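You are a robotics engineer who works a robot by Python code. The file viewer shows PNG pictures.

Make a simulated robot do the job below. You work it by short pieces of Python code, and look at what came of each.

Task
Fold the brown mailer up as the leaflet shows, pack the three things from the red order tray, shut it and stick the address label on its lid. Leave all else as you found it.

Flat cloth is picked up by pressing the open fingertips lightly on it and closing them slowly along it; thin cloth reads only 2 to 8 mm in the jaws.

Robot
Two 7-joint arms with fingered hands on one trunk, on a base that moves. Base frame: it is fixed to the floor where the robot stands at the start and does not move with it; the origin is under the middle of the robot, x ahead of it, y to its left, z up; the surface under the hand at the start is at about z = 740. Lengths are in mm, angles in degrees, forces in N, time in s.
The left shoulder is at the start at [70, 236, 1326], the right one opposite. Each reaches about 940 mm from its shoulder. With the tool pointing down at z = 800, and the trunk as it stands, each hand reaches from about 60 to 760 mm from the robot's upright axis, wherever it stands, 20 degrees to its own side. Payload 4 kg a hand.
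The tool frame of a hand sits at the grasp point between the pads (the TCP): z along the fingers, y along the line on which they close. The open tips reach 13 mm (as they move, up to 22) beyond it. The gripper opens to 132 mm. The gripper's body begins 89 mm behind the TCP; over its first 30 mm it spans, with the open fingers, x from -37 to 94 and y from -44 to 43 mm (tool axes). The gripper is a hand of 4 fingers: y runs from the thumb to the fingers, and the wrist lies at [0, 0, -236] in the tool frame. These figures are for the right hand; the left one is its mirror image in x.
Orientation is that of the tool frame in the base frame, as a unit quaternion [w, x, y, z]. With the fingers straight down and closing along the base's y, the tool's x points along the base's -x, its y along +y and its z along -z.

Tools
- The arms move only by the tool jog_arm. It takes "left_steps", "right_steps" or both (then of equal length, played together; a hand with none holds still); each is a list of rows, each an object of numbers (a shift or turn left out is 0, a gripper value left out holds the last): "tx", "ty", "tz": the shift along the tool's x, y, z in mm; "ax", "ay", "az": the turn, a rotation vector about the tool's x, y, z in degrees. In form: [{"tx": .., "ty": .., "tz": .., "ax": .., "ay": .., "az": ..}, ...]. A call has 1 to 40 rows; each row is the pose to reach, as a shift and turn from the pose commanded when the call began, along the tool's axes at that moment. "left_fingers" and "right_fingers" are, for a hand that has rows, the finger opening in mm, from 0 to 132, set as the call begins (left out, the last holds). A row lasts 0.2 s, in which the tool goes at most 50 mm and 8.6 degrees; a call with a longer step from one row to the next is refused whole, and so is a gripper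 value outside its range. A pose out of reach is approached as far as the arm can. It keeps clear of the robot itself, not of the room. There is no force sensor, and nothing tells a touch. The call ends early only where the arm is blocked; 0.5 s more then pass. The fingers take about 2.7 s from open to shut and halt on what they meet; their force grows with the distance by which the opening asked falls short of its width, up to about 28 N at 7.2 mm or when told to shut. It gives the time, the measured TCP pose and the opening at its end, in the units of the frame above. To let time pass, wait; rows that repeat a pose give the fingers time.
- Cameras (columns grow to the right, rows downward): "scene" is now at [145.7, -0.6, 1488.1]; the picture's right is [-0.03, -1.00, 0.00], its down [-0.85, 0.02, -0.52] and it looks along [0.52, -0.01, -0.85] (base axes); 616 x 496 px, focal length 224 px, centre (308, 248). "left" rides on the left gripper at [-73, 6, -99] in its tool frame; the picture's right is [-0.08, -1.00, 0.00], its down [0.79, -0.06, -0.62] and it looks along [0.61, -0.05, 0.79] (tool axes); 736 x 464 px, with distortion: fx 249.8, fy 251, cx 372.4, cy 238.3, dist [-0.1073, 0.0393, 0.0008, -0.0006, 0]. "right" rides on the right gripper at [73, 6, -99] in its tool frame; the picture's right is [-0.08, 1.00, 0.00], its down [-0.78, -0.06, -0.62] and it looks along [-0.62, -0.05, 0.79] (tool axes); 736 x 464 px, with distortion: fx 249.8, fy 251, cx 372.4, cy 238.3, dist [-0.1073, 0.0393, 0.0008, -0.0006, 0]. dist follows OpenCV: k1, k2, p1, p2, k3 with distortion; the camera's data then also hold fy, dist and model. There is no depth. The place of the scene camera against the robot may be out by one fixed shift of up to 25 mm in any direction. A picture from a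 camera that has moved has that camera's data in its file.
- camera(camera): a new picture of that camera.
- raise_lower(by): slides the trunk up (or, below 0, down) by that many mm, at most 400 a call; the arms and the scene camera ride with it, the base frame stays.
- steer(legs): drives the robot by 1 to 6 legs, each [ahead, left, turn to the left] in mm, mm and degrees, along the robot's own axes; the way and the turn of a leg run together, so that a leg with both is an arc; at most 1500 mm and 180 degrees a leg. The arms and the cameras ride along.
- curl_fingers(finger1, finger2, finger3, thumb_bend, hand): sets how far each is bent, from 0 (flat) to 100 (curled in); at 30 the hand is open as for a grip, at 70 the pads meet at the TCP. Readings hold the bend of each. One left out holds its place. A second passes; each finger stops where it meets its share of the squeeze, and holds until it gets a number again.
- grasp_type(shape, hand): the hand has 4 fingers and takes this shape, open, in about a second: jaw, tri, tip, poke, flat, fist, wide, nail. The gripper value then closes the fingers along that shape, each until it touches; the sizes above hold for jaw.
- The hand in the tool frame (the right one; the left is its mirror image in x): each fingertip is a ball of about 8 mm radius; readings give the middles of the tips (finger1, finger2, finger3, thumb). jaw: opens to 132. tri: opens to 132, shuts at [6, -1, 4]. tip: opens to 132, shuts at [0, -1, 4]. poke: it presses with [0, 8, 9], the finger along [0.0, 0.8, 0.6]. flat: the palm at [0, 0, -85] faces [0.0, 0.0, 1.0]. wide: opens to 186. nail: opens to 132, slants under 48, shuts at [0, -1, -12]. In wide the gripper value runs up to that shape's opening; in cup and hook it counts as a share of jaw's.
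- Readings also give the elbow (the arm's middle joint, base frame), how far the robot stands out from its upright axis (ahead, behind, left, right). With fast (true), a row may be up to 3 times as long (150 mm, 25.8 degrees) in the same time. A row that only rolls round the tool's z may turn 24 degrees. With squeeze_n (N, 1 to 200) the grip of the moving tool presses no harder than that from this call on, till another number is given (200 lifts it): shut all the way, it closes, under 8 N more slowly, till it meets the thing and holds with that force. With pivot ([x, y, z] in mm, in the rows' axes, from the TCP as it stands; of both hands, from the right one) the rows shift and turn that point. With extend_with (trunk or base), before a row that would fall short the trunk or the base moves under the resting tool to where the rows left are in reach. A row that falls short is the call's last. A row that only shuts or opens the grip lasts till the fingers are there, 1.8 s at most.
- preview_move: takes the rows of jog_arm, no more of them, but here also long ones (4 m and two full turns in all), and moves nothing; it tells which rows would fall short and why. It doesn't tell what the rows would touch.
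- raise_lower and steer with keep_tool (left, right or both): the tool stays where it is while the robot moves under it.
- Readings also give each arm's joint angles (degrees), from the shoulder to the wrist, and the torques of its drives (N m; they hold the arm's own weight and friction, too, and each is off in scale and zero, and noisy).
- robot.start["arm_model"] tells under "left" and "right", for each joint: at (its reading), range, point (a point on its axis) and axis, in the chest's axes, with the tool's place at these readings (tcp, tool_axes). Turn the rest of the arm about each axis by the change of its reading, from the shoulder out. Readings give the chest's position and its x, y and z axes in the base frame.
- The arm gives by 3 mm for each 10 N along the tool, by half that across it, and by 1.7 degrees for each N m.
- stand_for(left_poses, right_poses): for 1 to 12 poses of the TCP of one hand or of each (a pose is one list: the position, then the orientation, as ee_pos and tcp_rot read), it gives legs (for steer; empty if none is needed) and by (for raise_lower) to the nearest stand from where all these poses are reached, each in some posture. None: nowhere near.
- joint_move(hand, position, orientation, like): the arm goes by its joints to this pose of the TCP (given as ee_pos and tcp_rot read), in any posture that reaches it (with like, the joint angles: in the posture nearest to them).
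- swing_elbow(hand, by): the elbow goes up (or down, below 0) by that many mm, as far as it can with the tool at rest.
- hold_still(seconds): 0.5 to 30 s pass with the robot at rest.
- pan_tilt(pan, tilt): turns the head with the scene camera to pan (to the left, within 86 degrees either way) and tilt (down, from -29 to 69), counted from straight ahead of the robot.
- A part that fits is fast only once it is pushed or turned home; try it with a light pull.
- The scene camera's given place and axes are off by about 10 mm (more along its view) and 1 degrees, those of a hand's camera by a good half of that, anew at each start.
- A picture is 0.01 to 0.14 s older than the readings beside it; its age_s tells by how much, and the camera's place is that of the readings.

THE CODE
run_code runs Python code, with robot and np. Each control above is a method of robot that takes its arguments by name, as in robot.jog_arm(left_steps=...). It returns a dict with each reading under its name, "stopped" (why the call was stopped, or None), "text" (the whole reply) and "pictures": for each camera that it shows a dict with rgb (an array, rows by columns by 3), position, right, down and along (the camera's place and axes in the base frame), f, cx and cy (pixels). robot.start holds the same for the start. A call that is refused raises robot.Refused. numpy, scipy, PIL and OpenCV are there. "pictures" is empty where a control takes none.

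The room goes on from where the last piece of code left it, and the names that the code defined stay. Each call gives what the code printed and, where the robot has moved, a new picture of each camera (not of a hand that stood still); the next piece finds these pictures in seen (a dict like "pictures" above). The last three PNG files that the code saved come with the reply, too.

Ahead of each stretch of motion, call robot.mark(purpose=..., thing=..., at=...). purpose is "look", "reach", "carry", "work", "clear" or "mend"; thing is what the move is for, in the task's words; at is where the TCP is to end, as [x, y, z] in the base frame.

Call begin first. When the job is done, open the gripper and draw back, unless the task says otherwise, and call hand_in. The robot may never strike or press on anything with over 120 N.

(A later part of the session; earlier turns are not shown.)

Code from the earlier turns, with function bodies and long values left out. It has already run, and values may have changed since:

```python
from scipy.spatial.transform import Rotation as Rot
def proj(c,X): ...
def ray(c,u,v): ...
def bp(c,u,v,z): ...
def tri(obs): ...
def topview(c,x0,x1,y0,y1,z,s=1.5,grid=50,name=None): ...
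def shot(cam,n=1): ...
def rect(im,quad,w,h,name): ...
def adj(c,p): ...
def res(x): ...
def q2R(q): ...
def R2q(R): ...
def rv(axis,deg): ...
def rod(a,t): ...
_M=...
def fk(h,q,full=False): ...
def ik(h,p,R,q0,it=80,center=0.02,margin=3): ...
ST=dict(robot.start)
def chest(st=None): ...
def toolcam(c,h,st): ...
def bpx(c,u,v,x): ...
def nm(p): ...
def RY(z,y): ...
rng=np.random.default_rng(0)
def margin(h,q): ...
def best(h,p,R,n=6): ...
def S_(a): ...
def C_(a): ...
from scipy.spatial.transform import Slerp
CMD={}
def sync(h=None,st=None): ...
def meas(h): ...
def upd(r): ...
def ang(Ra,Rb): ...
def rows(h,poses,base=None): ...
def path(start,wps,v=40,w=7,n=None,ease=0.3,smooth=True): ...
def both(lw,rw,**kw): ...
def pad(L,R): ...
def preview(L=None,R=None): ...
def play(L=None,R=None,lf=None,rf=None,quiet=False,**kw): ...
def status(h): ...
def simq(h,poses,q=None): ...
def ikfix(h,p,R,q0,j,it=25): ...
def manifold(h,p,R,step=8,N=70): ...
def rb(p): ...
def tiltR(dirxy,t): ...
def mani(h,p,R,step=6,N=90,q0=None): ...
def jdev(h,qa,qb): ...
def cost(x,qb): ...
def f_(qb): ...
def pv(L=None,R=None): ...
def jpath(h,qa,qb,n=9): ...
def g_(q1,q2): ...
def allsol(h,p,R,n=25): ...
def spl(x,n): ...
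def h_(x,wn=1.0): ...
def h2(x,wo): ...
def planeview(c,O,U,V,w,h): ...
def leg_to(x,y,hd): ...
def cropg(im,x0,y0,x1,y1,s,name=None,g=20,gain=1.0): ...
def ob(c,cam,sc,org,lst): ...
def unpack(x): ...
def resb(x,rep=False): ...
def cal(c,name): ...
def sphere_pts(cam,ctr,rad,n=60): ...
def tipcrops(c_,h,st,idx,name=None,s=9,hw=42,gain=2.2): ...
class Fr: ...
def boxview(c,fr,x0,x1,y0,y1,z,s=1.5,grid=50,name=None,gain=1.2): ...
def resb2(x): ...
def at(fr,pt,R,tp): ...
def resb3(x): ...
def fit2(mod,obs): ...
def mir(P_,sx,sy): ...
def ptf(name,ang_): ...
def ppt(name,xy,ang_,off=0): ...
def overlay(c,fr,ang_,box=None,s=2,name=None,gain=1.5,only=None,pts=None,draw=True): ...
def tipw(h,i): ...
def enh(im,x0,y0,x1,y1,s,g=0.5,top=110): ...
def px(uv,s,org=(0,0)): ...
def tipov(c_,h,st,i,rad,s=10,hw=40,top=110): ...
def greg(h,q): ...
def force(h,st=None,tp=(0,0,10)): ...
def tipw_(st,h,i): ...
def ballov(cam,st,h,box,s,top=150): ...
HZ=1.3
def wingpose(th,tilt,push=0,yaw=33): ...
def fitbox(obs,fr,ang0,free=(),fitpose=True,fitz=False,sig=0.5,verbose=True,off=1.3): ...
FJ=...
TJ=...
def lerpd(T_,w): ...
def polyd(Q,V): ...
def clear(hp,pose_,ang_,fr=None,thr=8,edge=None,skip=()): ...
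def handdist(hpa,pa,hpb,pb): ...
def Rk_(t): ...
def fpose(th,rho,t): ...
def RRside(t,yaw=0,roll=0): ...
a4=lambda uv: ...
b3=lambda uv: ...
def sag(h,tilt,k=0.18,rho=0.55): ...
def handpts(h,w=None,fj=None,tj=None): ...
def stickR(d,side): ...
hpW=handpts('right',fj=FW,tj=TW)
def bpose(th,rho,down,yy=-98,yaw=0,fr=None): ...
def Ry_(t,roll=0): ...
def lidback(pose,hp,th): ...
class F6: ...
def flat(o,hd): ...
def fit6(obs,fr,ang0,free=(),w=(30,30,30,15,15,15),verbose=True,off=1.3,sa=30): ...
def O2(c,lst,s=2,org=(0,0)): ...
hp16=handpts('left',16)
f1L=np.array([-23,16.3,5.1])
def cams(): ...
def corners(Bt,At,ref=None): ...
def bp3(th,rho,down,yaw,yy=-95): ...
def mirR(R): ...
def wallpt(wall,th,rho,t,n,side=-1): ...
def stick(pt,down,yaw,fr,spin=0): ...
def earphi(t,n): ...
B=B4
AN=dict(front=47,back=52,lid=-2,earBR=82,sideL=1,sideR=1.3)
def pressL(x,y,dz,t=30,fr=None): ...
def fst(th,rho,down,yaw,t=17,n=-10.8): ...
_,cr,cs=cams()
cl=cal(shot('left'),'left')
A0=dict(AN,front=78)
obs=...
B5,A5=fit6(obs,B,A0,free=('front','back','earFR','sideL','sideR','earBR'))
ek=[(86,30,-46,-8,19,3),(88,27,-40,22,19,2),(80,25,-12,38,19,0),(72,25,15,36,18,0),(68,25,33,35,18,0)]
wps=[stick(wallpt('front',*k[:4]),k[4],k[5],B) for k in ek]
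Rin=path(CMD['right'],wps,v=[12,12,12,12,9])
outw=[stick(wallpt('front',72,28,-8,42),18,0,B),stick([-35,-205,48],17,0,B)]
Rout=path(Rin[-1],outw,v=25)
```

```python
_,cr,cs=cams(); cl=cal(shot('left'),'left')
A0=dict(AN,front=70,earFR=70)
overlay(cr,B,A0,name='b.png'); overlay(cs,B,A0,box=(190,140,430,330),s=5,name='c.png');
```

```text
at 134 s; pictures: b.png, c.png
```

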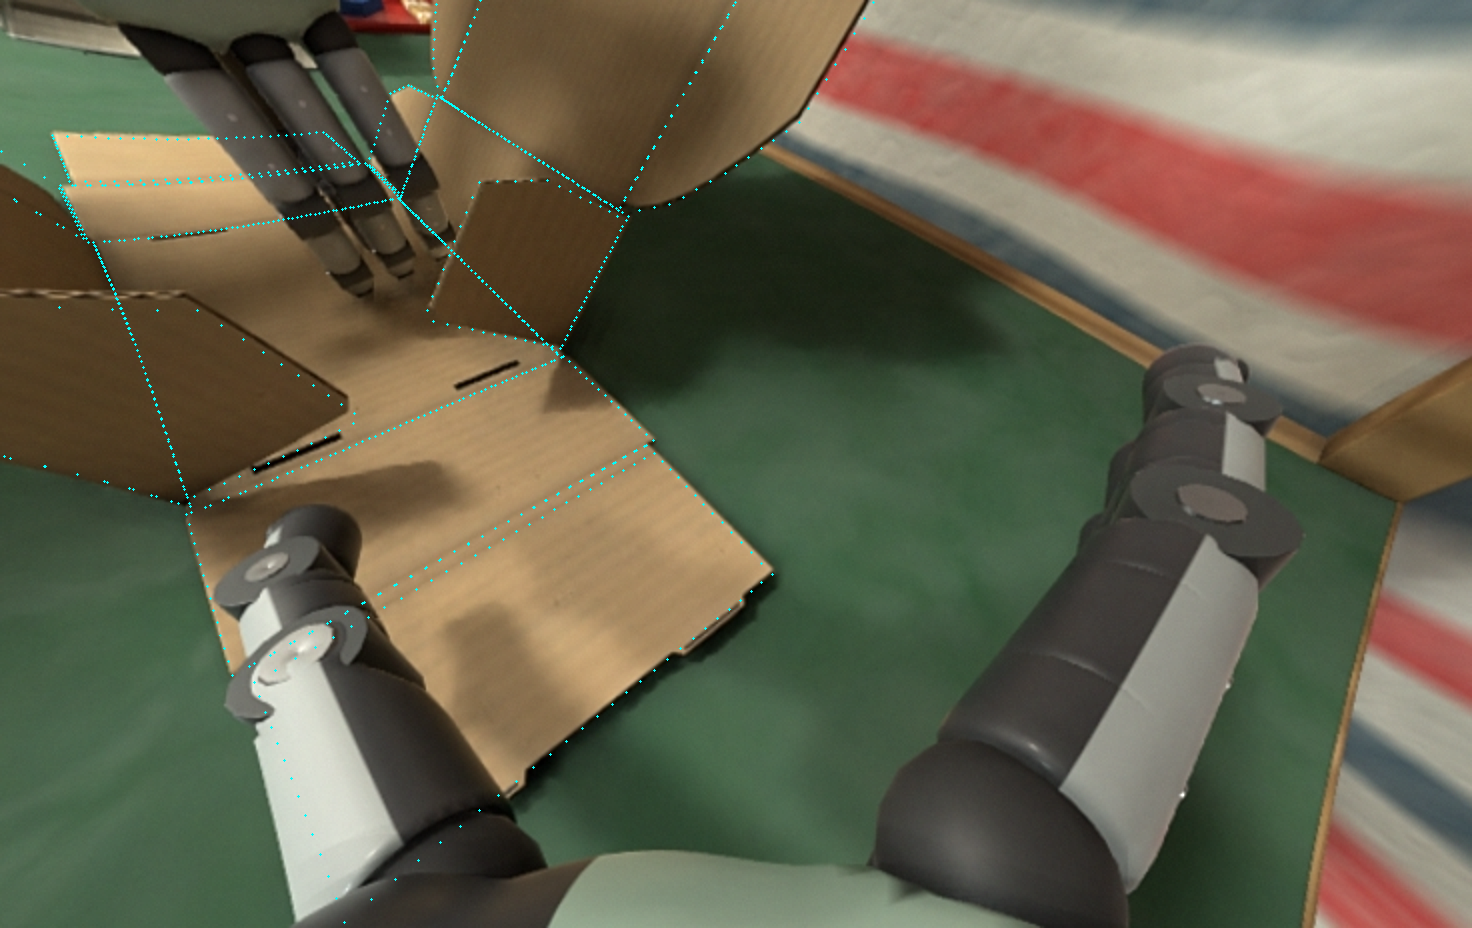

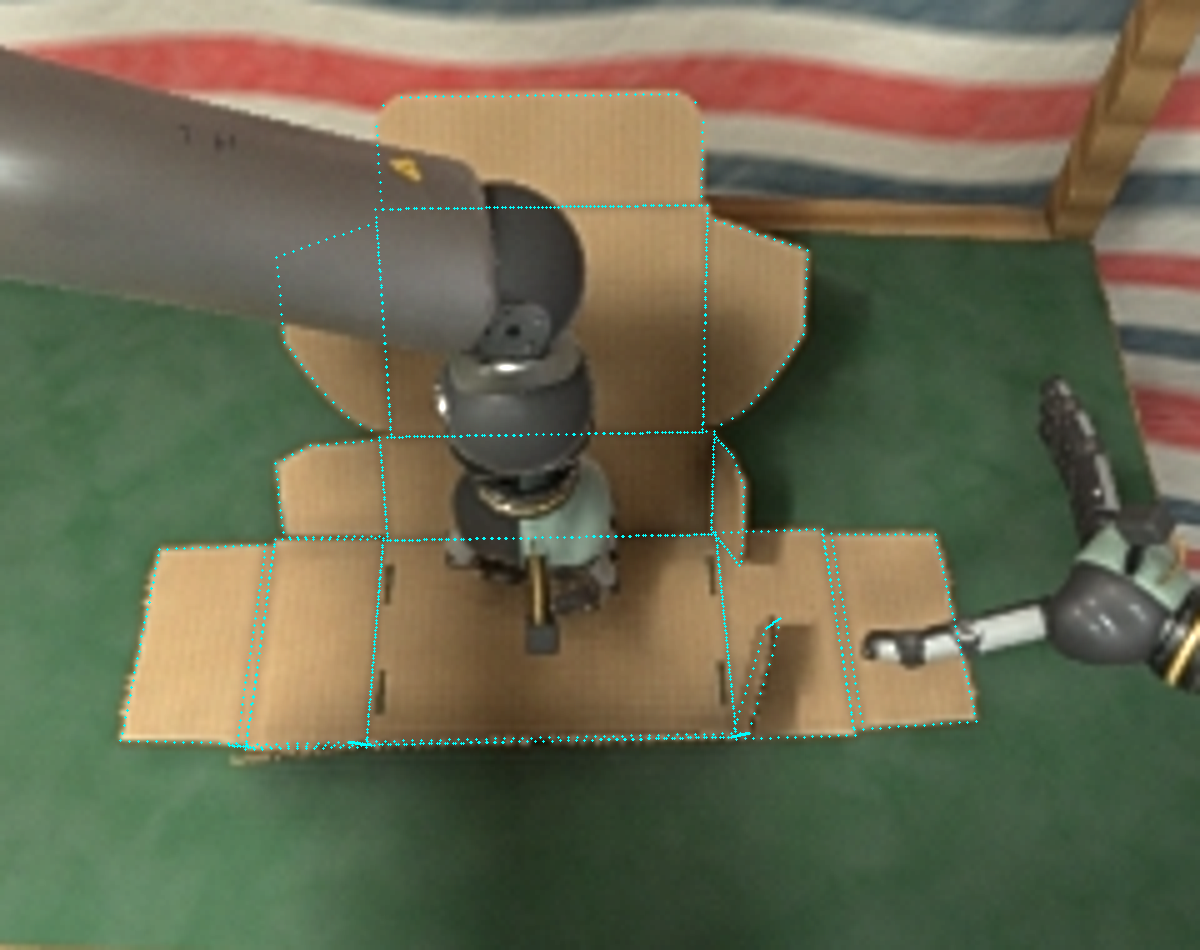

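```python
AN=dict(front=70,back=52,lid=-2,earBR=81,earFR=72,earFL=-8,earBL=-2,sideL=1,sideR=1.3)
def bpinch(th,rho,Y,d,fr=None,yaw=0,off=0):
    u=np.array([C_(th),0,S_(th)]); n=np.array([-S_(th),0,C_(th)])
    R=rv(u,yaw)@RY(np.array([0,-C_(d),0])-u*S_(d),-n)
    return at(fr or B,np.array([76.5,Y,HZ])+rho*u+off*n,R,np.array([0,-1,4.5]))
hp4=handpts('left',12); hp40=handpts('left',40)
for d in (20,27,34):
    for rho,Y in ((45,110),(45,118),(42,105),(50,122)):
        print(d,rho,Y,'|',clear(hp40,bpinch(52,rho,Y,d),AN,B,thr=9),'|',clear(hp4,bpinch(90,rho,Y,d),dict(AN,back=90),B,thr=7))
print('stand',[B.inv(p).round(0) for p in ((539,69,745),(665,473,743),(684,26,1005))])
```

```text
20 45 110 | wingL:cam -8-, table:f3.1 -9 | back:th.0tip 3+, earBL:th.0tip 4+, wingL:cam -8-
20 45 118 | wingL:cam -0-, table:f3.1 -9 | back:th.0tip 4+, earBL:th.0tip 4+, wingL:cam -0-
20 42 105 | wingL:cam -12-, table:f3.1 -10 | back:th.0tip 3+, earBL:th.0tip 6+, wingL:cam -12-
20 50 122 | wingL:cam 4-, table:f3.1 -6 | back:th.0tip 6+, earBL:th.0tip 4+, wingL:cam 4-
27 45 110 | wingL:cam -15-, table:f3.1 -8 | back:th.0tip 3+, earBL:th.0tip 4+, wingL:cam -15-
27 45 118 | wingL:cam -13-, table:f3.1 -8 | back:th.0tip 4+, earBL:th.0tip 4+, wingL:cam -13-
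27 42 105 | wingL:cam -15-, table:f3.1 -9 | back:th.0tip 3+, earBL:th.0tip 6+, wingL:cam -15-
27 50 122 | wingL:cam -10-, table:f3.1 -4 | back:th.0tip 6+, earBL:th.0tip 4+, wingL:cam -10-
34 45 110 | wingL:cam -16-, table:f3.1 -5 | back:th.0tip 3+, earBL:th.0tip 4+, wingL:cam -16-
34 45 118 | wingL:cam -16-, table:f3.1 -5 | back:th.0tip 4+, earBL:th.0tip 4+, wingL:cam -16-
34 42 105 | wingL:cam -15-, table:f3.1 -8 | back:th.0tip 3+, earBL:th.0tip 6+, wingL:cam -15-
34 50 122 | wingL:cam -16-, table:f3.1 -1 | back:th.0tip 6+, earBL:th.0tip 4+, wingL:cam -16-
stand [array([-65., 501.,   4.]), array([-37., 923.,   2.]), array([ 86., 493., 264.])]
at 134 s; pictures: none, as the robot has not moved
```

```python
def lpinch(th,rho,Y,d,fr=None,sg=1,off=0,lid=0):
    u0=np.array([C_(th),0,S_(th)]); t2=th+lid
    u=np.array([C_(t2),0,S_(t2)]); n=np.array([-S_(t2),0,C_(t2)])
    R=RY(np.array([0,-C_(d),0])-u*S_(d),-sg*n)
    return at(fr or B,np.array([76.5,Y,HZ])+75.5*u0+(rho-75.5)*u+off*n,R,np.array([0,-1,4.5]))
for sg in (1,-1):
  for d in (10,25,40):
    for rho,Y in ((150,100),(175,100)):
        print(sg,d,rho,Y,'|',clear(hp40,lpinch(52,rho,Y,d,sg=sg,lid=-2),AN,B,thr=12),'|',clear(hp4,lpinch(90,rho,Y,d,sg=sg),dict(AN,back=90,lid=0),B,thr=12,skip=('lid',)))
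c_,A_=chest()
def armpts(h,q):
    c_,A_=chest(); p,R,ps,ax=fk(h,q,True); return c_+ps@A_.T
def solsw(h,P,n=20):
    c_,A_=chest(); out=[]; r_=_M[h]['rng']
    for i in range(n):
        q0=np.array([rng.uniform(-10,110),rng.uniform(0,70),rng.uniform(-140,140),rng.uniform(50,120),rng.uniform(-70,70),rng.uniform(-100,100),rng.uniform(-150,150)])
        q,e,a=ik(h,A_.T@(P[0]-c_),A_.T@P[1],q0,it=40)
        if e<1 and a<.5 and not any(np.abs(q-x).max()<20 for x in out): out.append(q)
    return out
for sg in (1,-1):
    for th in (52,90):
        print('sg',sg,th)
        for q in solsw('left',lpinch(th,165,100,25,sg=sg)): print('  ',q.round(0),round(margin('left',q)),'elbow',B.inv(armpts('left',q)[3]).round(0),'wrist',B.inv(armpts('left',q)[4]).round(0))
print(ST['left_joint angles'],B.inv(armpts('left',ST['left_joint angles'])).round(0))
```

```text
1 10 150 100 |  | wingL:th.0tip 4+
1 10 175 100 |  | wingL:th.0tip 4+
1 25 150 100 | wingL:body 8- | wingL:th.0tip 5+
1 25 175 100 |  | wingL:th.0tip 5+
1 40 150 100 | tuck:cam 11-, wingL:body 7- | tuck:cam 11-, wingL:th.0tip 5+
1 40 175 100 |  | wingL:th.0tip 5+
-1 10 150 100 |  | wingL:th.0tip 4-
-1 10 175 100 |  | wingL:th.0tip 4-
-1 25 150 100 | wingL:body 8+ | wingL:th.0tip 5-
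-1 25 175 100 |  | wingL:th.0tip 5-
-1 40 150 100 | wingL:body 7+ | wingL:th.0tip 5-
-1 40 175 100 |  | wingL:th.0tip 5-
sg 1 52
sg 1 90
   [ 59.  49. -75.  82. -44.  39. 125.] 40 elbow [-198.  474.  399.] wrist [ 49. 356. 331.]
   [ 48.  44. -54.  78. -62.  32. 115.] 22 elbow [-205.  455.  357.] wrist [ 60. 362. 331.]
sg -1 52
sg -1 90
   [ 55.  48. -69.  81. -49.  37. -58.] 35 elbow [-202.  471.  386.] wrist [ 50. 358. 331.]
   [  78.   51. -109.   86.  -15.   44.  -37.] 38 elbow [-181.  480.  459.] wrist [ 32. 355. 322.]
   [ 41.  38. -37.  74. -75.  23. -73.] 9 elbow [-209.  431.  323.] wrist [ 66. 371. 325.]
[85.6, 6.9, -120.0, 85.9, -56.7, -11.0, 79.2] [[-417.  158.  519.]
 [-417.  231.  520.]
 [-313.  243.  512.]
 [ -71.  245.  478.]
 [  -2.   13.  334.]
 [  -4.    9.  255.]
 [   5.    8.  201.]]
at 134 s; pictures: none, as the robot has not moved
```

```python
def ikw(h,P,q0,it=50):
    c_,A_=chest(); return ik(h,A_.T@(P[0]-c_),A_.T@P[1],q0,it=it)
for dx in (0,-50,-80,-110):
    Bx=B.moved(t=(dx,0,0))
    for d in (5,20):
        o=[]
        for sg,q7 in ((1,125),(-1,-55)):
            q,e,a=ikw('left',lpinch(52,150,100,d,Bx,sg,lid=-2),[59,49,-75,60,-44,39,q7]); o.append(f"{q.round(0)} e{e:.0f} a{a:.0f} m{margin('left',q):.0f}")
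        print(dx,d,' | '.join(o))
```

```text
0 5 [ 61.  18. -95.  19. -19.  90. 169.] e23 a2 m3 | [ 58.  19. -95.  19.   0.  90.   7.] e14 a0 m17
0 20 [  69.   15. -111.   19.  -21.   92.  169.] e35 a2 m3 | [  65.   17. -110.   19.    0.   92.    9.] e23 a1 m17
-50 5 [ 60.  22. -92.  26. -45.  86. 145.] e0 a0 m24 | [ 58.  27. -90.  36. -32.  80. -23.] e0 a0 m34
-50 20 [  68.   18. -110.   24.  -39.   89.  152.] e0 a0 m20 | [  68.   24. -108.   34.  -26.   83.  -16.] e0 a0 m32
-80 5 [ 57.  28. -82.  36. -59.  76. 133.] e0 a0 m25 | [ 55.  33. -82.  46. -43.  73. -33.] e0 a0 m41
-80 20 [  68.   23. -102.   34.  -57.   80.  137.] e0 a0 m27 | [  67.   29. -101.   43.  -44.   76.  -31.] e0 a0 m39
-110 5 [ 50.  34. -70.  49. -62.  65. 132.] e0 a0 m22 | [ 50.  38. -75.  57. -45.  67. -33.] e0 a0 m39
-110 20 [ 63.  31. -89.  46. -64.  67. 133.] e0 a0 m20 | [ 64.  35. -93.  54. -50.  68. -35.] e0 a0 m34
at 134 s; pictures: none, as the robot has not moved
```

```python
def tips(h,w):
    f=lerpd(FJ,w)[0]; t=lerpd(TJ,w)[0]; m_=1 if h=='right' else -1
    return np.array([[m_*23,f[0],f[1]],[0,f[0],f[1]],[-m_*23,f[0],f[1]],[0,t[0],t[1]]])
def sideang(al,ga,s='R',share=0.5): return {'side'+s:al,'spine'+s:ga*share,'inner'+s:ga*(1-share)}
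def flapframe(al,ga,s='R',share=0.5):
    """point at crease 2, direction along the flap, outer normal"""
    a=sideang(al,ga,s,share); sg=-1 if s=='R' else 1
    p0=ppt('inner'+s,(0,sg*200.3),a); p1=ppt('inner'+s,(0,sg*201.3),a); pn=ppt('inner'+s,(0,sg*200.3),a,-1)
    return p0,p1-p0,pn-p0
def Rypr(psi,r,dl): return rv((0,0,1),psi)@rv((0,1,0),-r)@rv((1,0,0),-dl)@RY((0,1,0),(1,0,0))
def rollpose(al,ga,R,w,X,ell,ref=0,push=0,h='right',s='R'):
    """pose in box frame: fingertip ref at X, ell along the flap; nearest fingertip touches"""
    p0,d,n=flapframe(al,ga,s); T=tips(h,w)@R.T
    lead=max((-(T[i]-T[ref])@n) for i in range(3))
    F=p0+ell*d+(9.1+lead-push)*n; F[0]=X
    return (F-T[ref],R)
def showR(Pb,w,ang_,fr,h='right',thr=9,s='R'):
    T=Pb[0]+tips(h,w)@Pb[1].T; p0,d,n=flapframe(ang_['side'+s],ang_['spine'+s]+ang_['inner'+s],s)
    return f"f2 {T[1].round(0)} th {T[3].round(0)} ell {((T[:3]-p0)@d).round(0)} gap {((T[:3]-p0)@n-9.1).round(0)} ny {(-n@Pb[1]).round(2)} z {Pb[1][:,2].round(2)} | "+clear(handpts(h,w),fr.pose(*Pb),ang_,fr,thr=thr,skip=('inner'+s,))
SCH=[(26,0,-12,0,18,90,-36,60,0,70,75),(45,0,-13,8,20,90,-36,58,0,70,75),(68,0,-14,20,26,90,-36,56,0,70,84),(90,0,-16,30,34,90,-36,55,0,70,90),(90,18,-14,36,44,90,-36,54,0,70,90),
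     (90,18,-14,43,44,66,-36,54,0,90,90),(90,45,8,44,60,66,-38,56,0,90,90),(90,75,22,40,76,66,-39,60,0,90,90),(90,105,33,32,88,66,-40,66,0,90,90)]
PB=[]
for al,ga,psi,r_,dl,w,X,ell,ref,fa,ba in SCH:
    Pb=rollpose(al,ga,Rypr(psi,r_,dl),w,X,ell,ref); PB.append(Pb)
    print(al,ga,showR(Pb,w,dict(AN,front=fa,back=ba,earFR=90 if al>60 else 72,earBR=90,**sideang(al,ga)),B))
for dx in (-70,0,30):
    Bx=B.moved(t=(dx,0,0)); ps_=path(CMD['right'],[Bx.pose(*P_) for P_ in PB],v=25)
    print(dx,simq('right',ps_),pv(None,ps_))
```

```text
26 0 f2 [ -37. -257.   33.] th [-142. -236.   34.] ell [60. 57. 53.] gap [ 0. 23. 45.] ny [ 1.  -0.1  0.1] z [ 0.2  0.9 -0.3] | table:f3.0tip 4
45 0 f2 [ -35. -232.   72.] th [-138. -210.   58.] ell [58. 49. 40.] gap [ 0. 21. 42.] ny [ 0.9 -0.1  0.4] z [ 0.3  0.9 -0.3] | 
68 0 f2 [ -32. -190.  106.] th [-129. -167.   71.] ell [56. 42. 29.] gap [-0. 18. 36.] ny [ 0.8 -0.1  0.6] z [ 0.4  0.8 -0.4] | 
90 0 f2 [ -30. -142.  122.] th [-120. -118.   69.] ell [55. 38. 22.] gap [ 0. 15. 30.] ny [ 0.7 -0.2  0.7] z [ 0.5  0.7 -0.5] | front:th.0tip 7-, earFR:th.0tip 7-
90 18 f2 [ -30. -127.  124.] th [-115. -107.   62.] ell [54. 36. 18.] gap [ 0. 13. 26.] ny [ 0.6 -0.4  0.7] z [ 0.6  0.6 -0.6] | front:th.0tip 4-, earFR:th.0tip 6+
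90 18 f2 [ -29. -128.  125.] th [ -89. -114.   70.] ell [54. 37. 20.] gap [ 0. 14. 27.] ny [ 0.6 -0.4  0.7] z [ 0.6  0.6 -0.5] | front:th.0tip 1-, earFR:th.0tip 1+, sideR:th.0tip 1+, spineR:th.0tip 6+
90 45 f2 [ -27. -101.  121.] th [ -87. -111.   64.] ell [56. 37. 18.] gap [ 0.  7. 15.] ny [ 0.3 -0.4  0.8] z [ 0.5  0.6 -0.6] | front:th.0tip -0-, earFR:th.0tip 1+, sideR:th.0tip 1+
90 75 f2 [-27. -78. 102.] th [ -87. -103.   50.] ell [60. 40. 20.] gap [-0.  1.  2.] ny [ 0.  -0.6  0.8] z [ 0.5  0.5 -0.7] | front:th.0tip -0-, earFR:th.0tip 5+, sideR:th.0 7+
90 105 f2 [-27. -64.  83.] th [ -87. -102.   40.] ell [66. 48. 30.] gap [11.  6. -0.] ny [-0.2 -0.6  0.7] z [ 0.4  0.3 -0.8] | front:th.0tip -1-, earFR:th.0tip 5+, sideR:th.0 7+
-70 (array([ 17.,  49., -59., 135., -44., -60.,  86.]), 7) every row is in reach
0 (array([ 26.,  45., -57., 125., -54., -53.,  92.]), 15) every row is in reach
30 (array([ 30.,  44., -57., 121., -55., -50.,  92.]), 18) every row is in reach
at 134 s; pictures: scene
```

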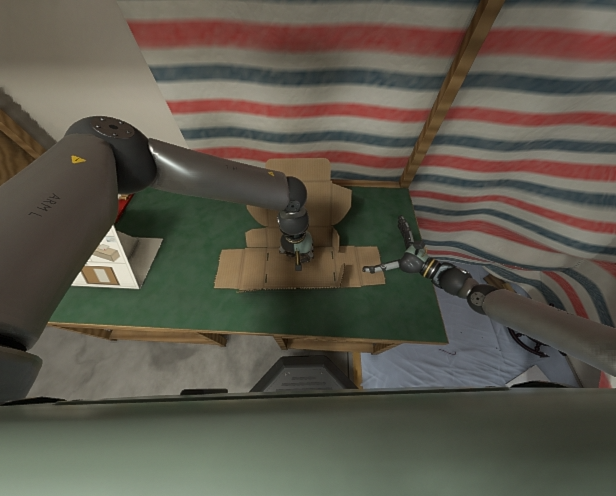

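```python
Bn=B.moved(t=(-70,0,0))
L1=path(CMD['left'],[pressL(17,-8,7,10),pressL(-62,-2,6,10),pressL(-141,0,6,10)],v=[14,32,18])
pre=lpinch(52,160,215,18,Bn,lid=-2)
sl=Slerp([0,1],Rot.from_matrix([L1[-1][1],pre[1]]))
L2=path(L1[-1],[(pressL(-130,8,70,10)[0],sl(0.08).as_matrix()),(B.p([-60,110,150]),sl(0.45).as_matrix()),(B.p([50,210,145]),sl(0.85).as_matrix()),pre],v=35,w=8)
for P_ in L1[::2]:
    sh=min(0,B.inv(P_[0]+P_[1]@f1L)[0]+71); print(B.inv(P_[0]).round(0),clear(hp16,P_,AN,B.moved(t=(sh,0,0)),thr=12,skip=('base',)))
q=np.array(ST['left_joint angles']); 
for P_ in L2: print(B.inv(P_[0]).round(0),clear(hp40,P_,AN,Bn,thr=20))
print(len(L1),len(L2),simq('left',L1),simq('left',L1+L2),pv(L1+L2))
stg=B.pose(PB[0][0]+[-15,-55,14],PB[0][1]); Rp=path(CMD['right'],[stg],n=12)
for P_,w_ in zip(Rp[::3],(170,140,110,90)): print(clear(hpW if w_>132 else handpts('right',w_),P_,AN,B,thr=15))
```

```text
[39.  8. 20.] table:f1.0tip 3
[20. 10. 26.] table:f1.0tip 9
[-47.  15.  25.] front:f1.0tip 4+, table:f1.0tip 9
[-86.  16.  25.] front:f1.0tip 1+, table:f1.0tip 9
[-112.   17.   25.] front:f1.0tip 1+, table:f1.0tip 9
[-116.   18.   50.] front:f1.0tip 14+
[-112.   21.   74.] 
[-107.   25.   91.] 
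[-102.   31.  103.] 
[-97.  40. 115.] 
[-92.  51. 126.] 
[-86.  64. 135.] 
[-79.  78. 142.] 
[-72.  92. 147.] 
[-63. 106. 150.] 
[-53. 119. 150.] 
[-41. 134. 150.] 
[-29. 150. 149.] 
[-15. 166. 149.] 
[  0. 181. 148.] 
[ 16. 193. 147.] 
[ 31. 203. 146.] 
[ 47. 209. 145.] 
[ 63. 213. 143.] 
[ 79. 216. 138.] wingL:f1.0tip 18+
[ 94. 218. 132.] 
[109. 219. 126.] 
10 22 (array([  80.,   10., -116.,  112.,  -70.,  -30.,  102.]), 14) (array([  67.,   26., -115.,   21.,  -27.,  101.,  158.]), 14) every row is in reach
at 134 s; pictures: scene
```

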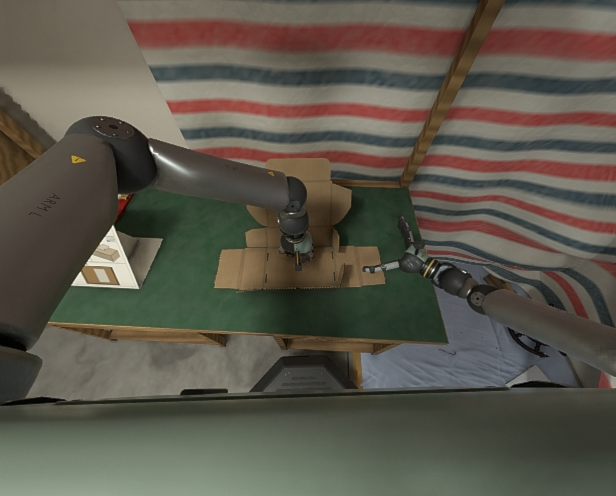

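```python
SB0,SB1,ST0=np.array([539,69,741.]),np.array([665,473,741.]),np.array([684,26,1005.])
def standpts():
    e=SB1-SB0; up=ST0-SB0; back=up.copy(); back[2]=0; out=[]
    for a in np.linspace(0,1,18):
        for b in np.linspace(0,1,14):
            p=SB0+a*e+b*up; out.append(p)
            if a<0.07 or a>0.93:
                for c in np.linspace(0,1,8): out.append(p*(1-c)+c*(SB0+a*e+back*1.25))
    return np.array(out)
STP=standpts()
def armclear(h,poses,hp,q=None,P=None,verbose=False):
    P=STP if P is None else P; q=np.array(ST[h+'_joint angles'] if q is None else q); best=(999,None)
    for i,pp in enumerate(poses):
        q,e,a=ikw(h,pp,q,16); A_=armpts(h,q)
        segs=[(A_[2],A_[3],65,'upper'),(A_[3],A_[4],58,'fore'),(A_[4],A_[5],52,'wrist'),(A_[5],A_[6],45,'wrist2')]
        for a0,a1,rr,nm_ in segs:
            W=a0+(a1-a0)*np.linspace(0,1,10)[:,None]; d=np.linalg.norm(W[:,None]-P,axis=-1).min()-rr
            if d<best[0]: best=(round(d),nm_,i)
        W=pp[0]+hp[1][:,:3]@pp[1].T; d=(np.linalg.norm(W[:,None]-P,axis=-1).min(1)-hp[1][:,3]); j=d.argmin()
        if d[j]<best[0]: best=(round(d[j]),hp[0][j],i)
    return best,q.round(0),B.inv(armpts(h,q)[3]).round(0)
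Bn=B.moved(t=(-90,0,0))
L1=path(CMD['left'],[pressL(17,-8,7,10),pressL(-62,-2,6,10),pressL(-161,0,6,10)],v=[14,32,18])
pre=lpinch(52,160,205,22,Bn,lid=-2)
sl=Slerp([0,1],Rot.from_matrix([L1[-1][1],pre[1]]))
L2=path(L1[-1],[(pressL(-150,8,70,10)[0],sl(0.08).as_matrix()),(B.p([-80,110,145]),sl(0.45).as_matrix()),(B.p([25,205,142]),sl(0.85).as_matrix()),pre],v=35,w=8.2)
for P_ in L2: 
    s=clear(hp40,P_,AN,Bn,thr=16)
    if s: print(B.inv(P_[0]).round(0),s)
print(armclear('left',L1+L2,hp40)); print(simq('left',L1),pv(L1+L2))
```

```text
[-136.   18.   50.] front:f1.0tip 14+
[ 54. 209. 136.] wingL:f1.0tip 10+
[ 72. 210. 131.] wingL:f1.0tip 15-
((29, 'wrist', 32), array([  71.,   28., -119.,   30.,  -43.,   95.,  143.]), array([-118.,  370.,  404.]))
(array([  80.,    8., -118.,  115.,  -70.,  -31.,  107.]), 14) every row is in reach
at 134 s; pictures: scene
```

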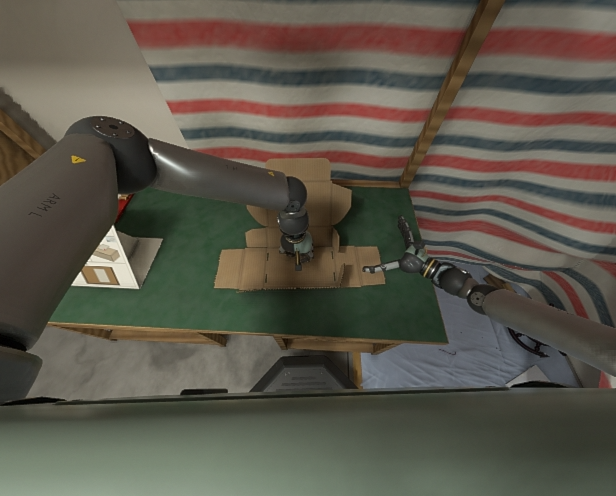

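```python
for d_,rho_,Y_ in ((30,170,200),(38,175,200),(45,185,198)):
    pre=lpinch(52,rho_,Y_,d_,Bn,lid=-2)
    sl=Slerp([0,1],Rot.from_matrix([L1[-1][1],pre[1]]))
    L2=path(L1[-1],[(pressL(-150,8,70,10)[0],sl(0.08).as_matrix()),(B.p([-80,110,145]),sl(0.45).as_matrix()),(B.p([25,200,150]),sl(0.85).as_matrix()),pre],v=35,w=8.2)
    print(d_,len(L2),[clear(hp40,P_,AN,Bn,thr=16) for P_ in L2[-6:]],armclear('left',L1+L2,hp40))
    print('   pinch',clear(hp40,lpinch(52,165,100,25,Bn,lid=-2),AN,Bn,thr=12))
```

```text
30 20 ['', '', '', 'wingL:f1.0 8+', 'wingL:f1.0tip 7-', ''] ((62, 'wrist', 30), array([  76.,   24., -128.,   29.,  -41.,   96.,  146.]), array([-104.,  351.,  423.]))
   pinch wingL:body 12-
38 20 ['', '', 'wingL:f1.1 16+', 'wingL:f1.0 6+', 'wingL:f1.0tip 5-', ''] ((90, 'wrist', 29), array([  79.,   21., -136.,   28.,  -38.,   98.,  149.]), array([-94., 333., 436.]))
   pinch wingL:body 12-
45 19 ['', '', 'wingL:f1.1 16+', 'wingL:f1.0 4+', 'wingL:f1.0tip 2-', ''] ((116, 'wrist', 28), array([  82.,   17., -143.,   27.,  -34.,   99.,  154.]), array([-86., 314., 447.]))
   pinch wingL:body 12-
at 134 s; pictures: none, as the robot has not moved
```

```python
pre=lpinch(52,170,205,30,Bn,lid=-2)
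sl=Slerp([0,1],Rot.from_matrix([L1[-1][1],pre[1]]))
robot.mark(purpose='carry',thing='brown mailer: draw it nearer',at=[float(x) for x in L1[-1][0]])
r=play(L1,Rp,rf=90)
L2a=path(CMD['left'],[(pressL(-150,8,70,10)[0],sl(0.08).as_matrix()),(B.p([-80,120,145]),sl(0.5).as_matrix())],v=35,w=8.2)
robot.mark(purpose='reach',thing='brown mailer: lid, to hold the back wall up',at=[float(x) for x in pre[0]])
r=play(L2a,lf=40)
print(ST['right_fingertips'],tips('right',90))
```

```text
left pos [ 352.5 -382.9  768.7] err [-0.6  2.1  2.7] rot err [-0.1  0.2 -0.1] w 16.4 q [  84.    6. -121.  117.  -67.  -29.  110.]
right pos [ 311.7 -707.4  790.6] err [ 1.1 -1.6  1. ] rot err [ 0.  -0.1 -0.1] w 87.6 q [ 17.  75. -67.  87. -14.  56. 116.]
left pos [ 435.1 -296.4  888.9] err [0.1 1.7 3.3] rot err [-0.3  0.6 -0.1] w 40.4 q [  89.   42. -106.  104.  -66.   27.  114.]
[[22.8, 52.2, 5.5], [0.1, 52.9, 4.9], [-23.6, 52.6, 5.3], [-0.1, -54.1, 4.8]] [[ 23.   53.1   5. ]
 [  0.   53.1   5. ]
 [-23.   53.1   5. ]
 [  0.  -53.2   3.5]]
at 140 s; pictures: scene, right, left
```

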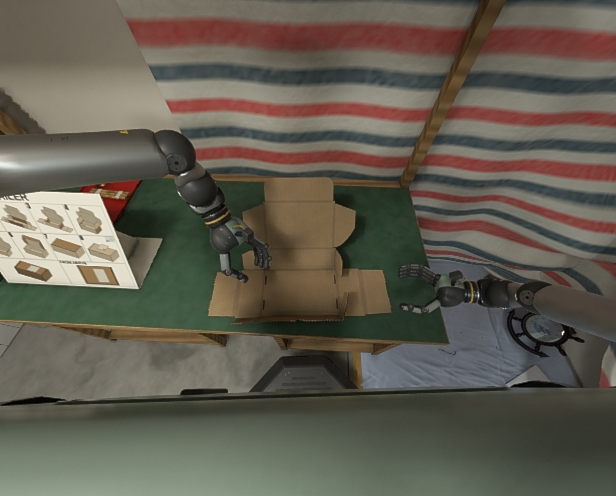

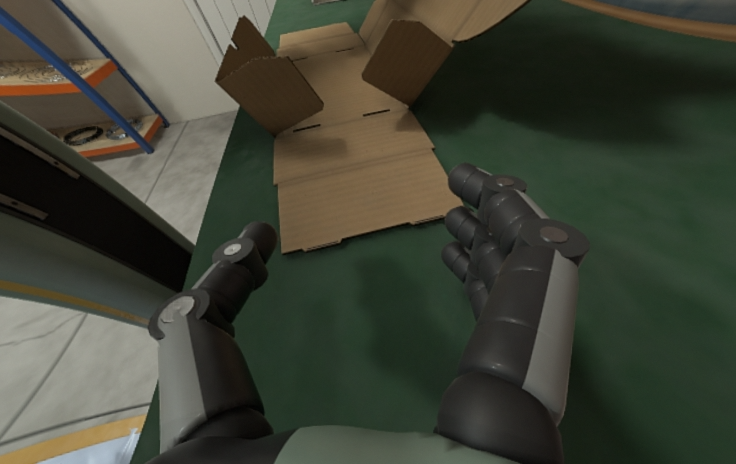

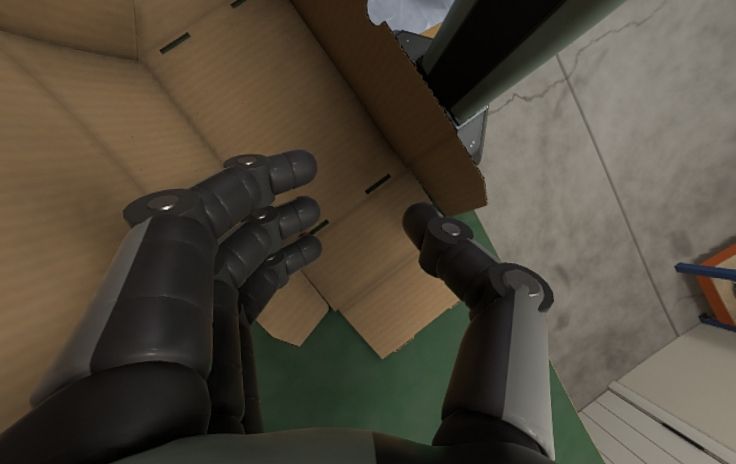

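```python
cl,cr,cs=cams()
overlay(cl,Bn,AN,name='a.png'); overlay(cr,Bn,AN,name='b.png'); overlay(cs,Bn,AN,box=(190,160,430,350),s=5,name='c.png');
```

```text
at 140 s; pictures: a.png, b.png, c.png
```

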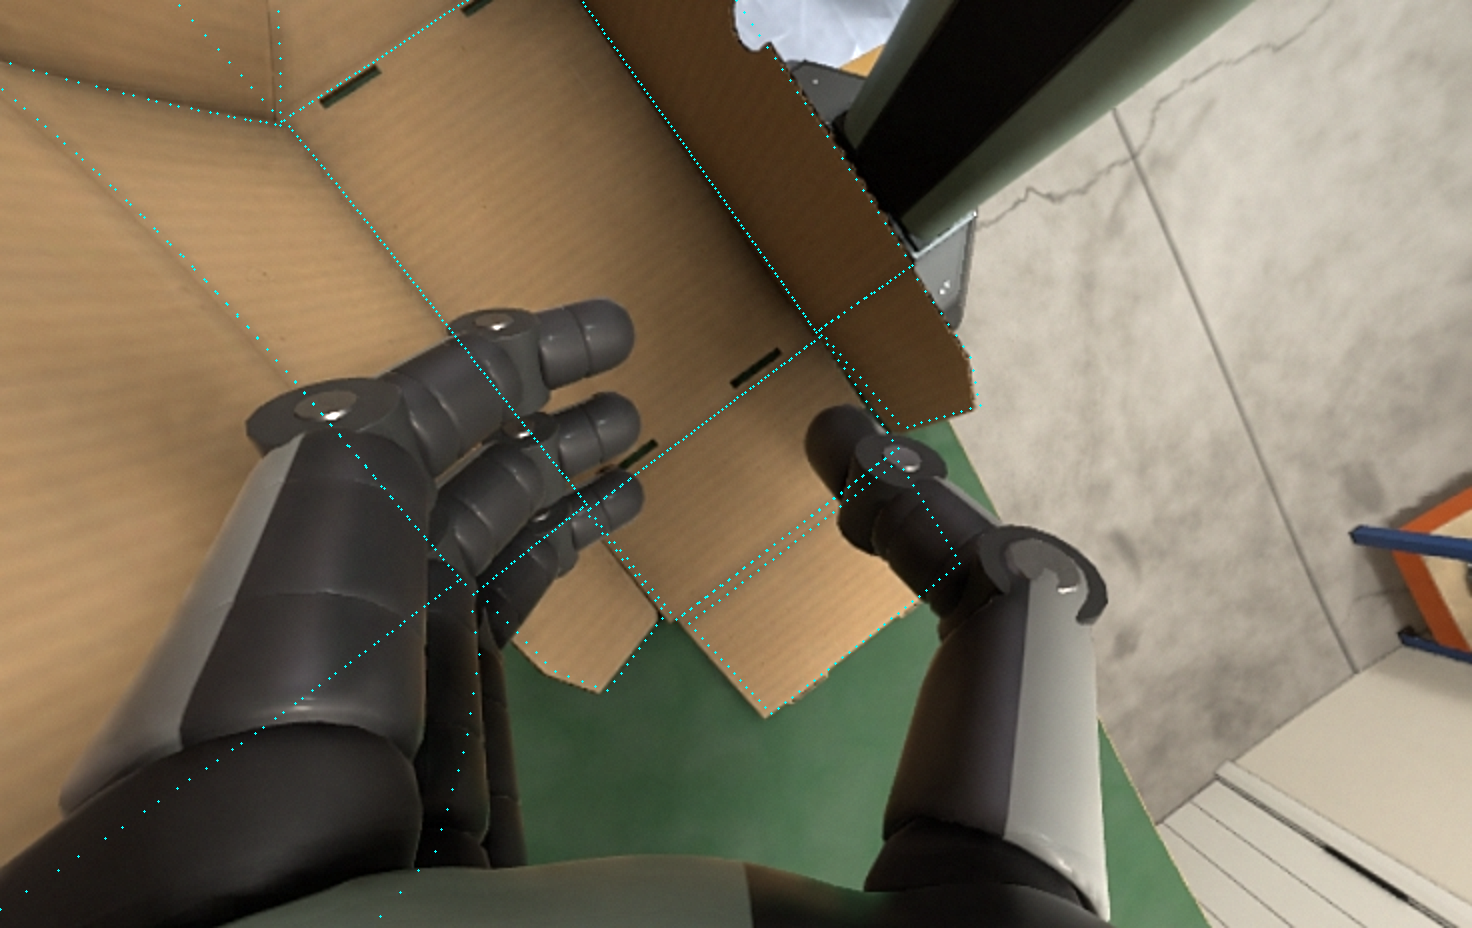

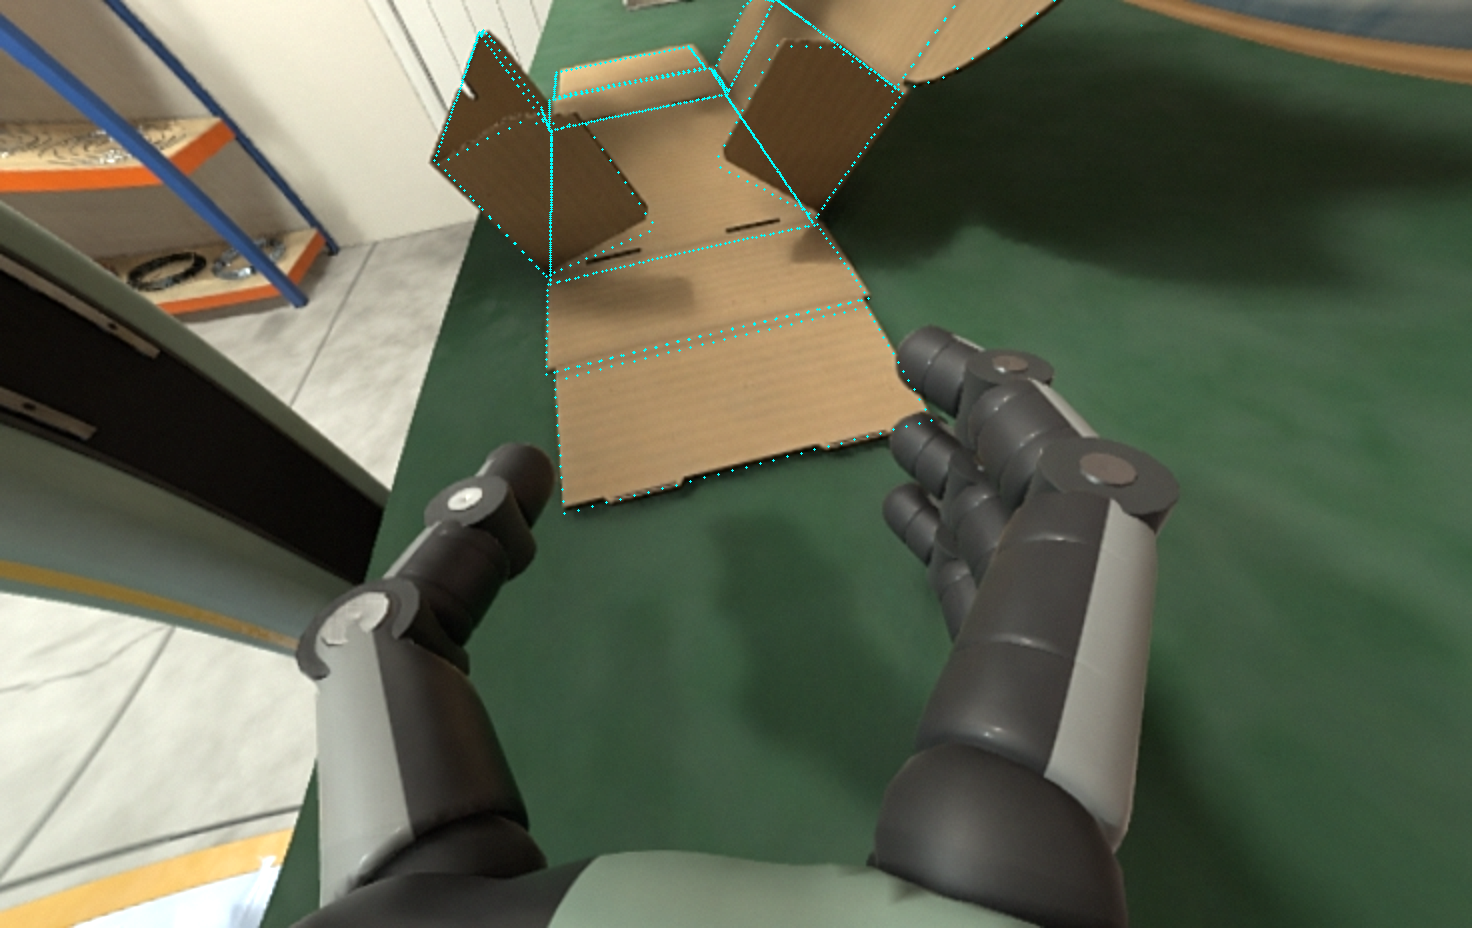

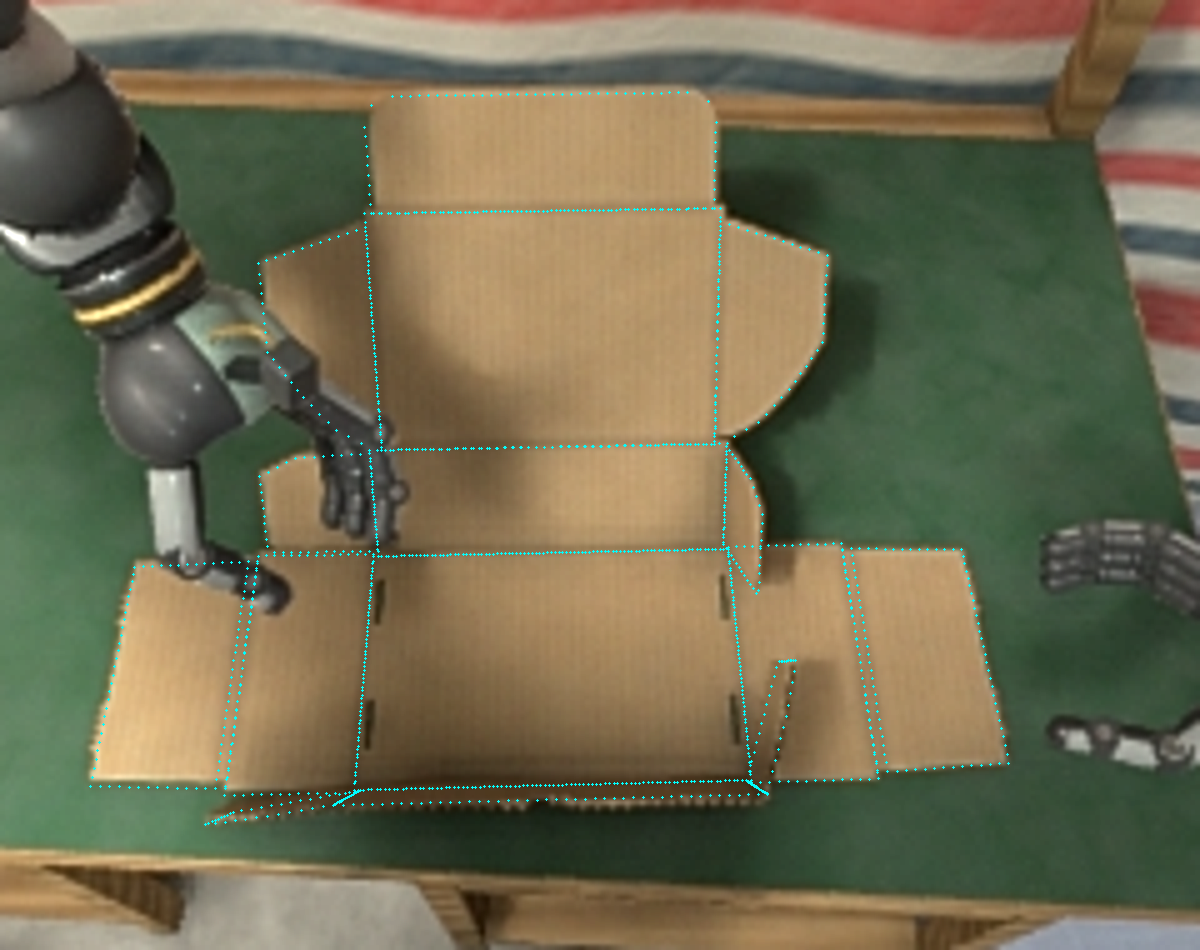

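```python
pin=lpinch(52,163,101,24,Bn,lid=-2)
sl=Slerp([0,1],Rot.from_matrix([CMD['left'][1],pre[1]]))
L2=path(CMD['left'],[(B.p([20,212,148]),sl(0.7).as_matrix()),pre,lpinch(52,166,160,27,Bn,lid=-2),pin],v=[32,25,25,20],w=8.2)
print(len(L2),[clear(hp40,P_,AN,Bn,thr=14) for P_ in L2],armclear('left',L2,hp40),pv(L2))
r=play(L2)
cl=cal(shot('left'),'left'); overlay(cl,Bn,AN,name='a.png');
```

```text
16 ['', '', '', '', '', '', '', '', '', '', '', '', '', '', '', 'wingL:body 12-'] ((57, 'wrist', 7), array([  70.,   25., -103.,   38.,  -60.,   77.,  135.]), array([-104.,  347.,  403.])) every row is in reach
left pos [ 600.2 -350.7  869.1] err [ 2.3  1.9 -0.1] rot err [ 0.1  0.5 -0.1] w 40.4 q [  71.   24. -102.   36.  -64.   77.  132.]
at 144 s; pictures: scene, left, a.png
```

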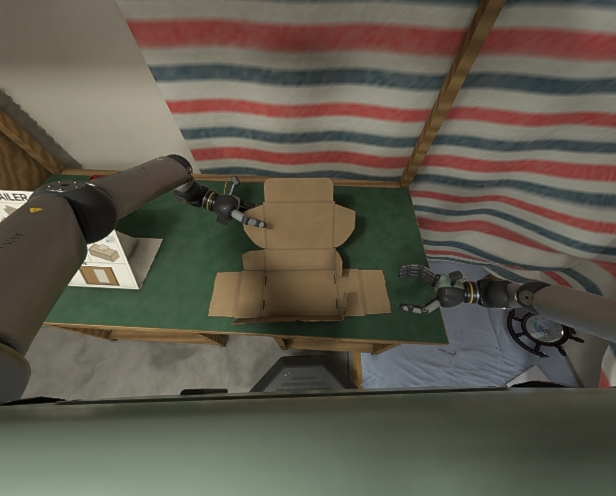

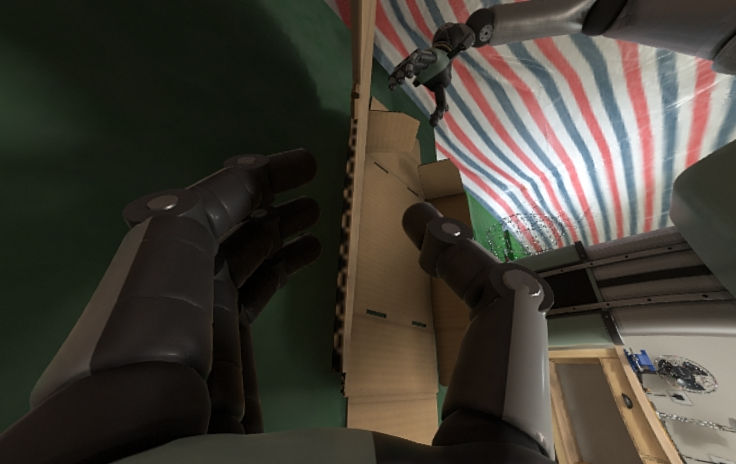

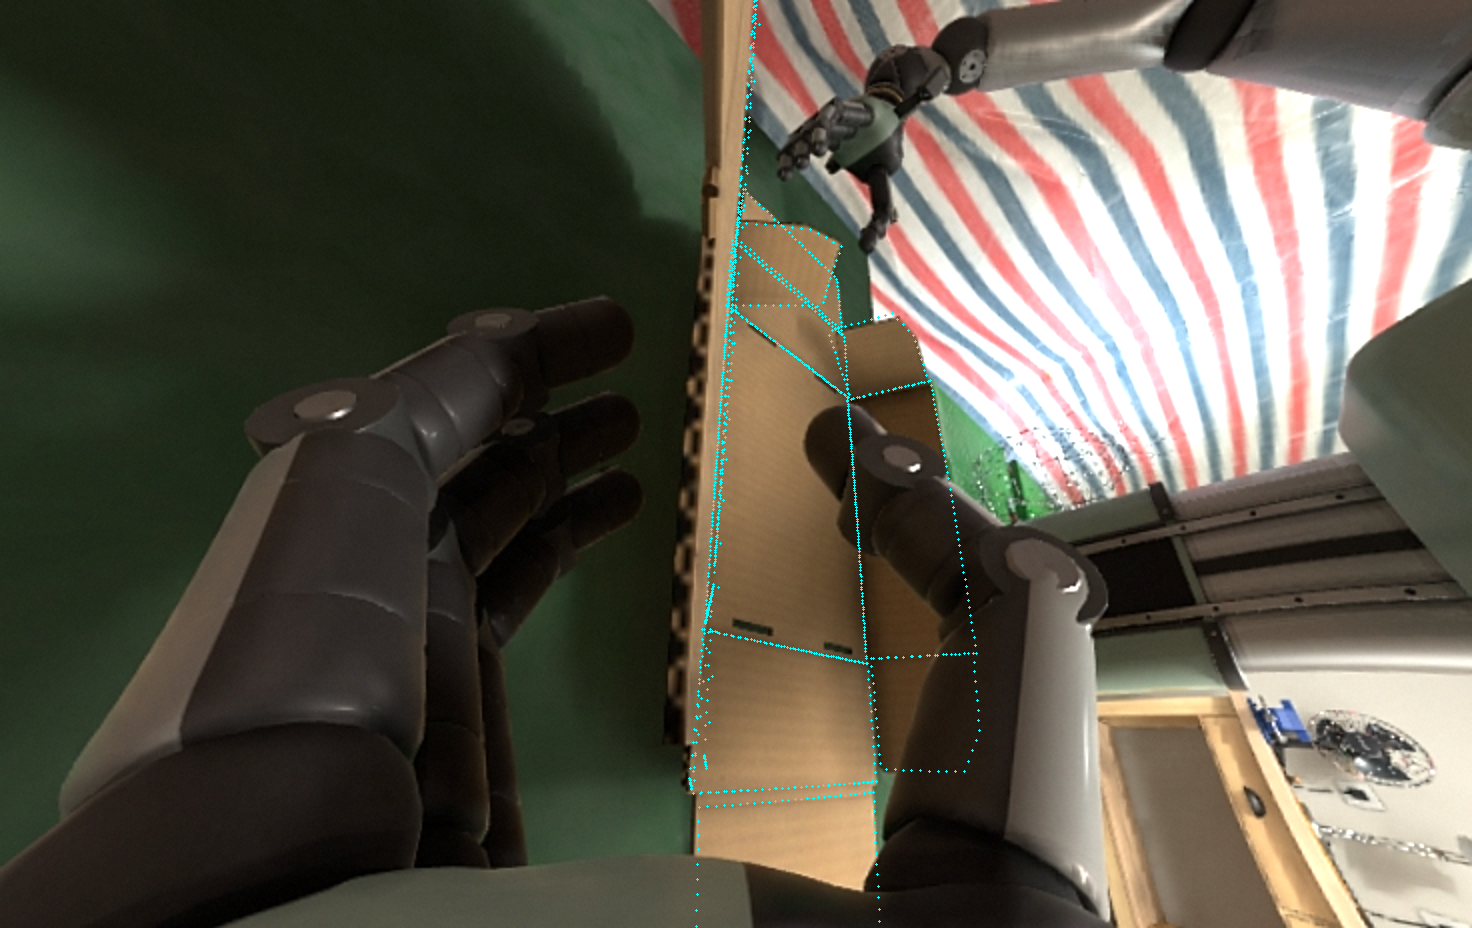

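```python
Bw=B.moved(t=(-25,0,0))
def Lhold(th,roll=0,fr=None,lid=0,dz=0):
    f=(fr or Bw).moved(r=(-roll,0,0),piv=(0,118.3,0)); P_=lpinch(th,163,101,24,f,lid=lid); return (P_[0]+[0,0,dz],P_[1])
Lp=path(CMD['left'],[Lhold(64,3,B.moved(t=(-58,0,0)),lid=-1),Lhold(76,12.5)],v=14,w=4)
print(len(Lp),armclear('left',Lp,hp4),pv(Lp),B.inv(Lp[-1][0]))
robot.mark(purpose='reach',thing='brown mailer: lid, to hold the back wall up',at=[float(x) for x in CMD['left'][0]])
r=play([CMD['left']],lf=0); print(ST['left_fingertips'],B.R.T@force('left')[0])
robot.mark(purpose='work',thing='brown mailer: tip it up to get under the right side flap',at=[float(x) for x in Lp[-1][0]])
r=play(Lp); print(ST['left_fingertips'],B.R.T@force('left')[0])
cr=cal(shot('right'),'right'); Bq=Bw.moved(r=(-12.5,0,0),piv=(0,118.3,0)); Aq=dict(AN,back=76,lid=0,sideL=12.5,front=68)
overlay(cr,Bq,Aq,name='b.png');
```

```text
9 ((46, 'fore', 8), array([ 61.,  39., -81.,  54., -56.,  67., 117.]), array([-157.,  428.,  386.])) every row is in reach [ 92.3 140.3 160. ]
left pos [ 599.2 -351.7  869.7] err [1.3 0.9 0.5] rot err [ 0.   0.2 -0. ] w 0.4 q [  70.   24. -102.   37.  -65.   76.  132.]
[[-24.0, 6.4, 4.3], [0.3, 5.9, 4.8], [22.6, 6.8, 4.1], [-0.3, -8.2, 2.8]] [ 4.3 -1.6 -3.7]
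left pos [ 608.6 -318.4  903. ] err [1.3 0.3 2.4] rot err [ 0.3 -0.1  0. ] w 0.5 q [ 60.  39. -78.  54. -62.  65. 112.]
[[-22.6, 8.1, 4.9], [0.3, 5.9, 4.8], [23.1, 4.5, 3.2], [-0.3, -8.2, 2.8]] [ 2.3 -1.1 -2.5]
at 149 s; pictures: scene, left, b.png
```

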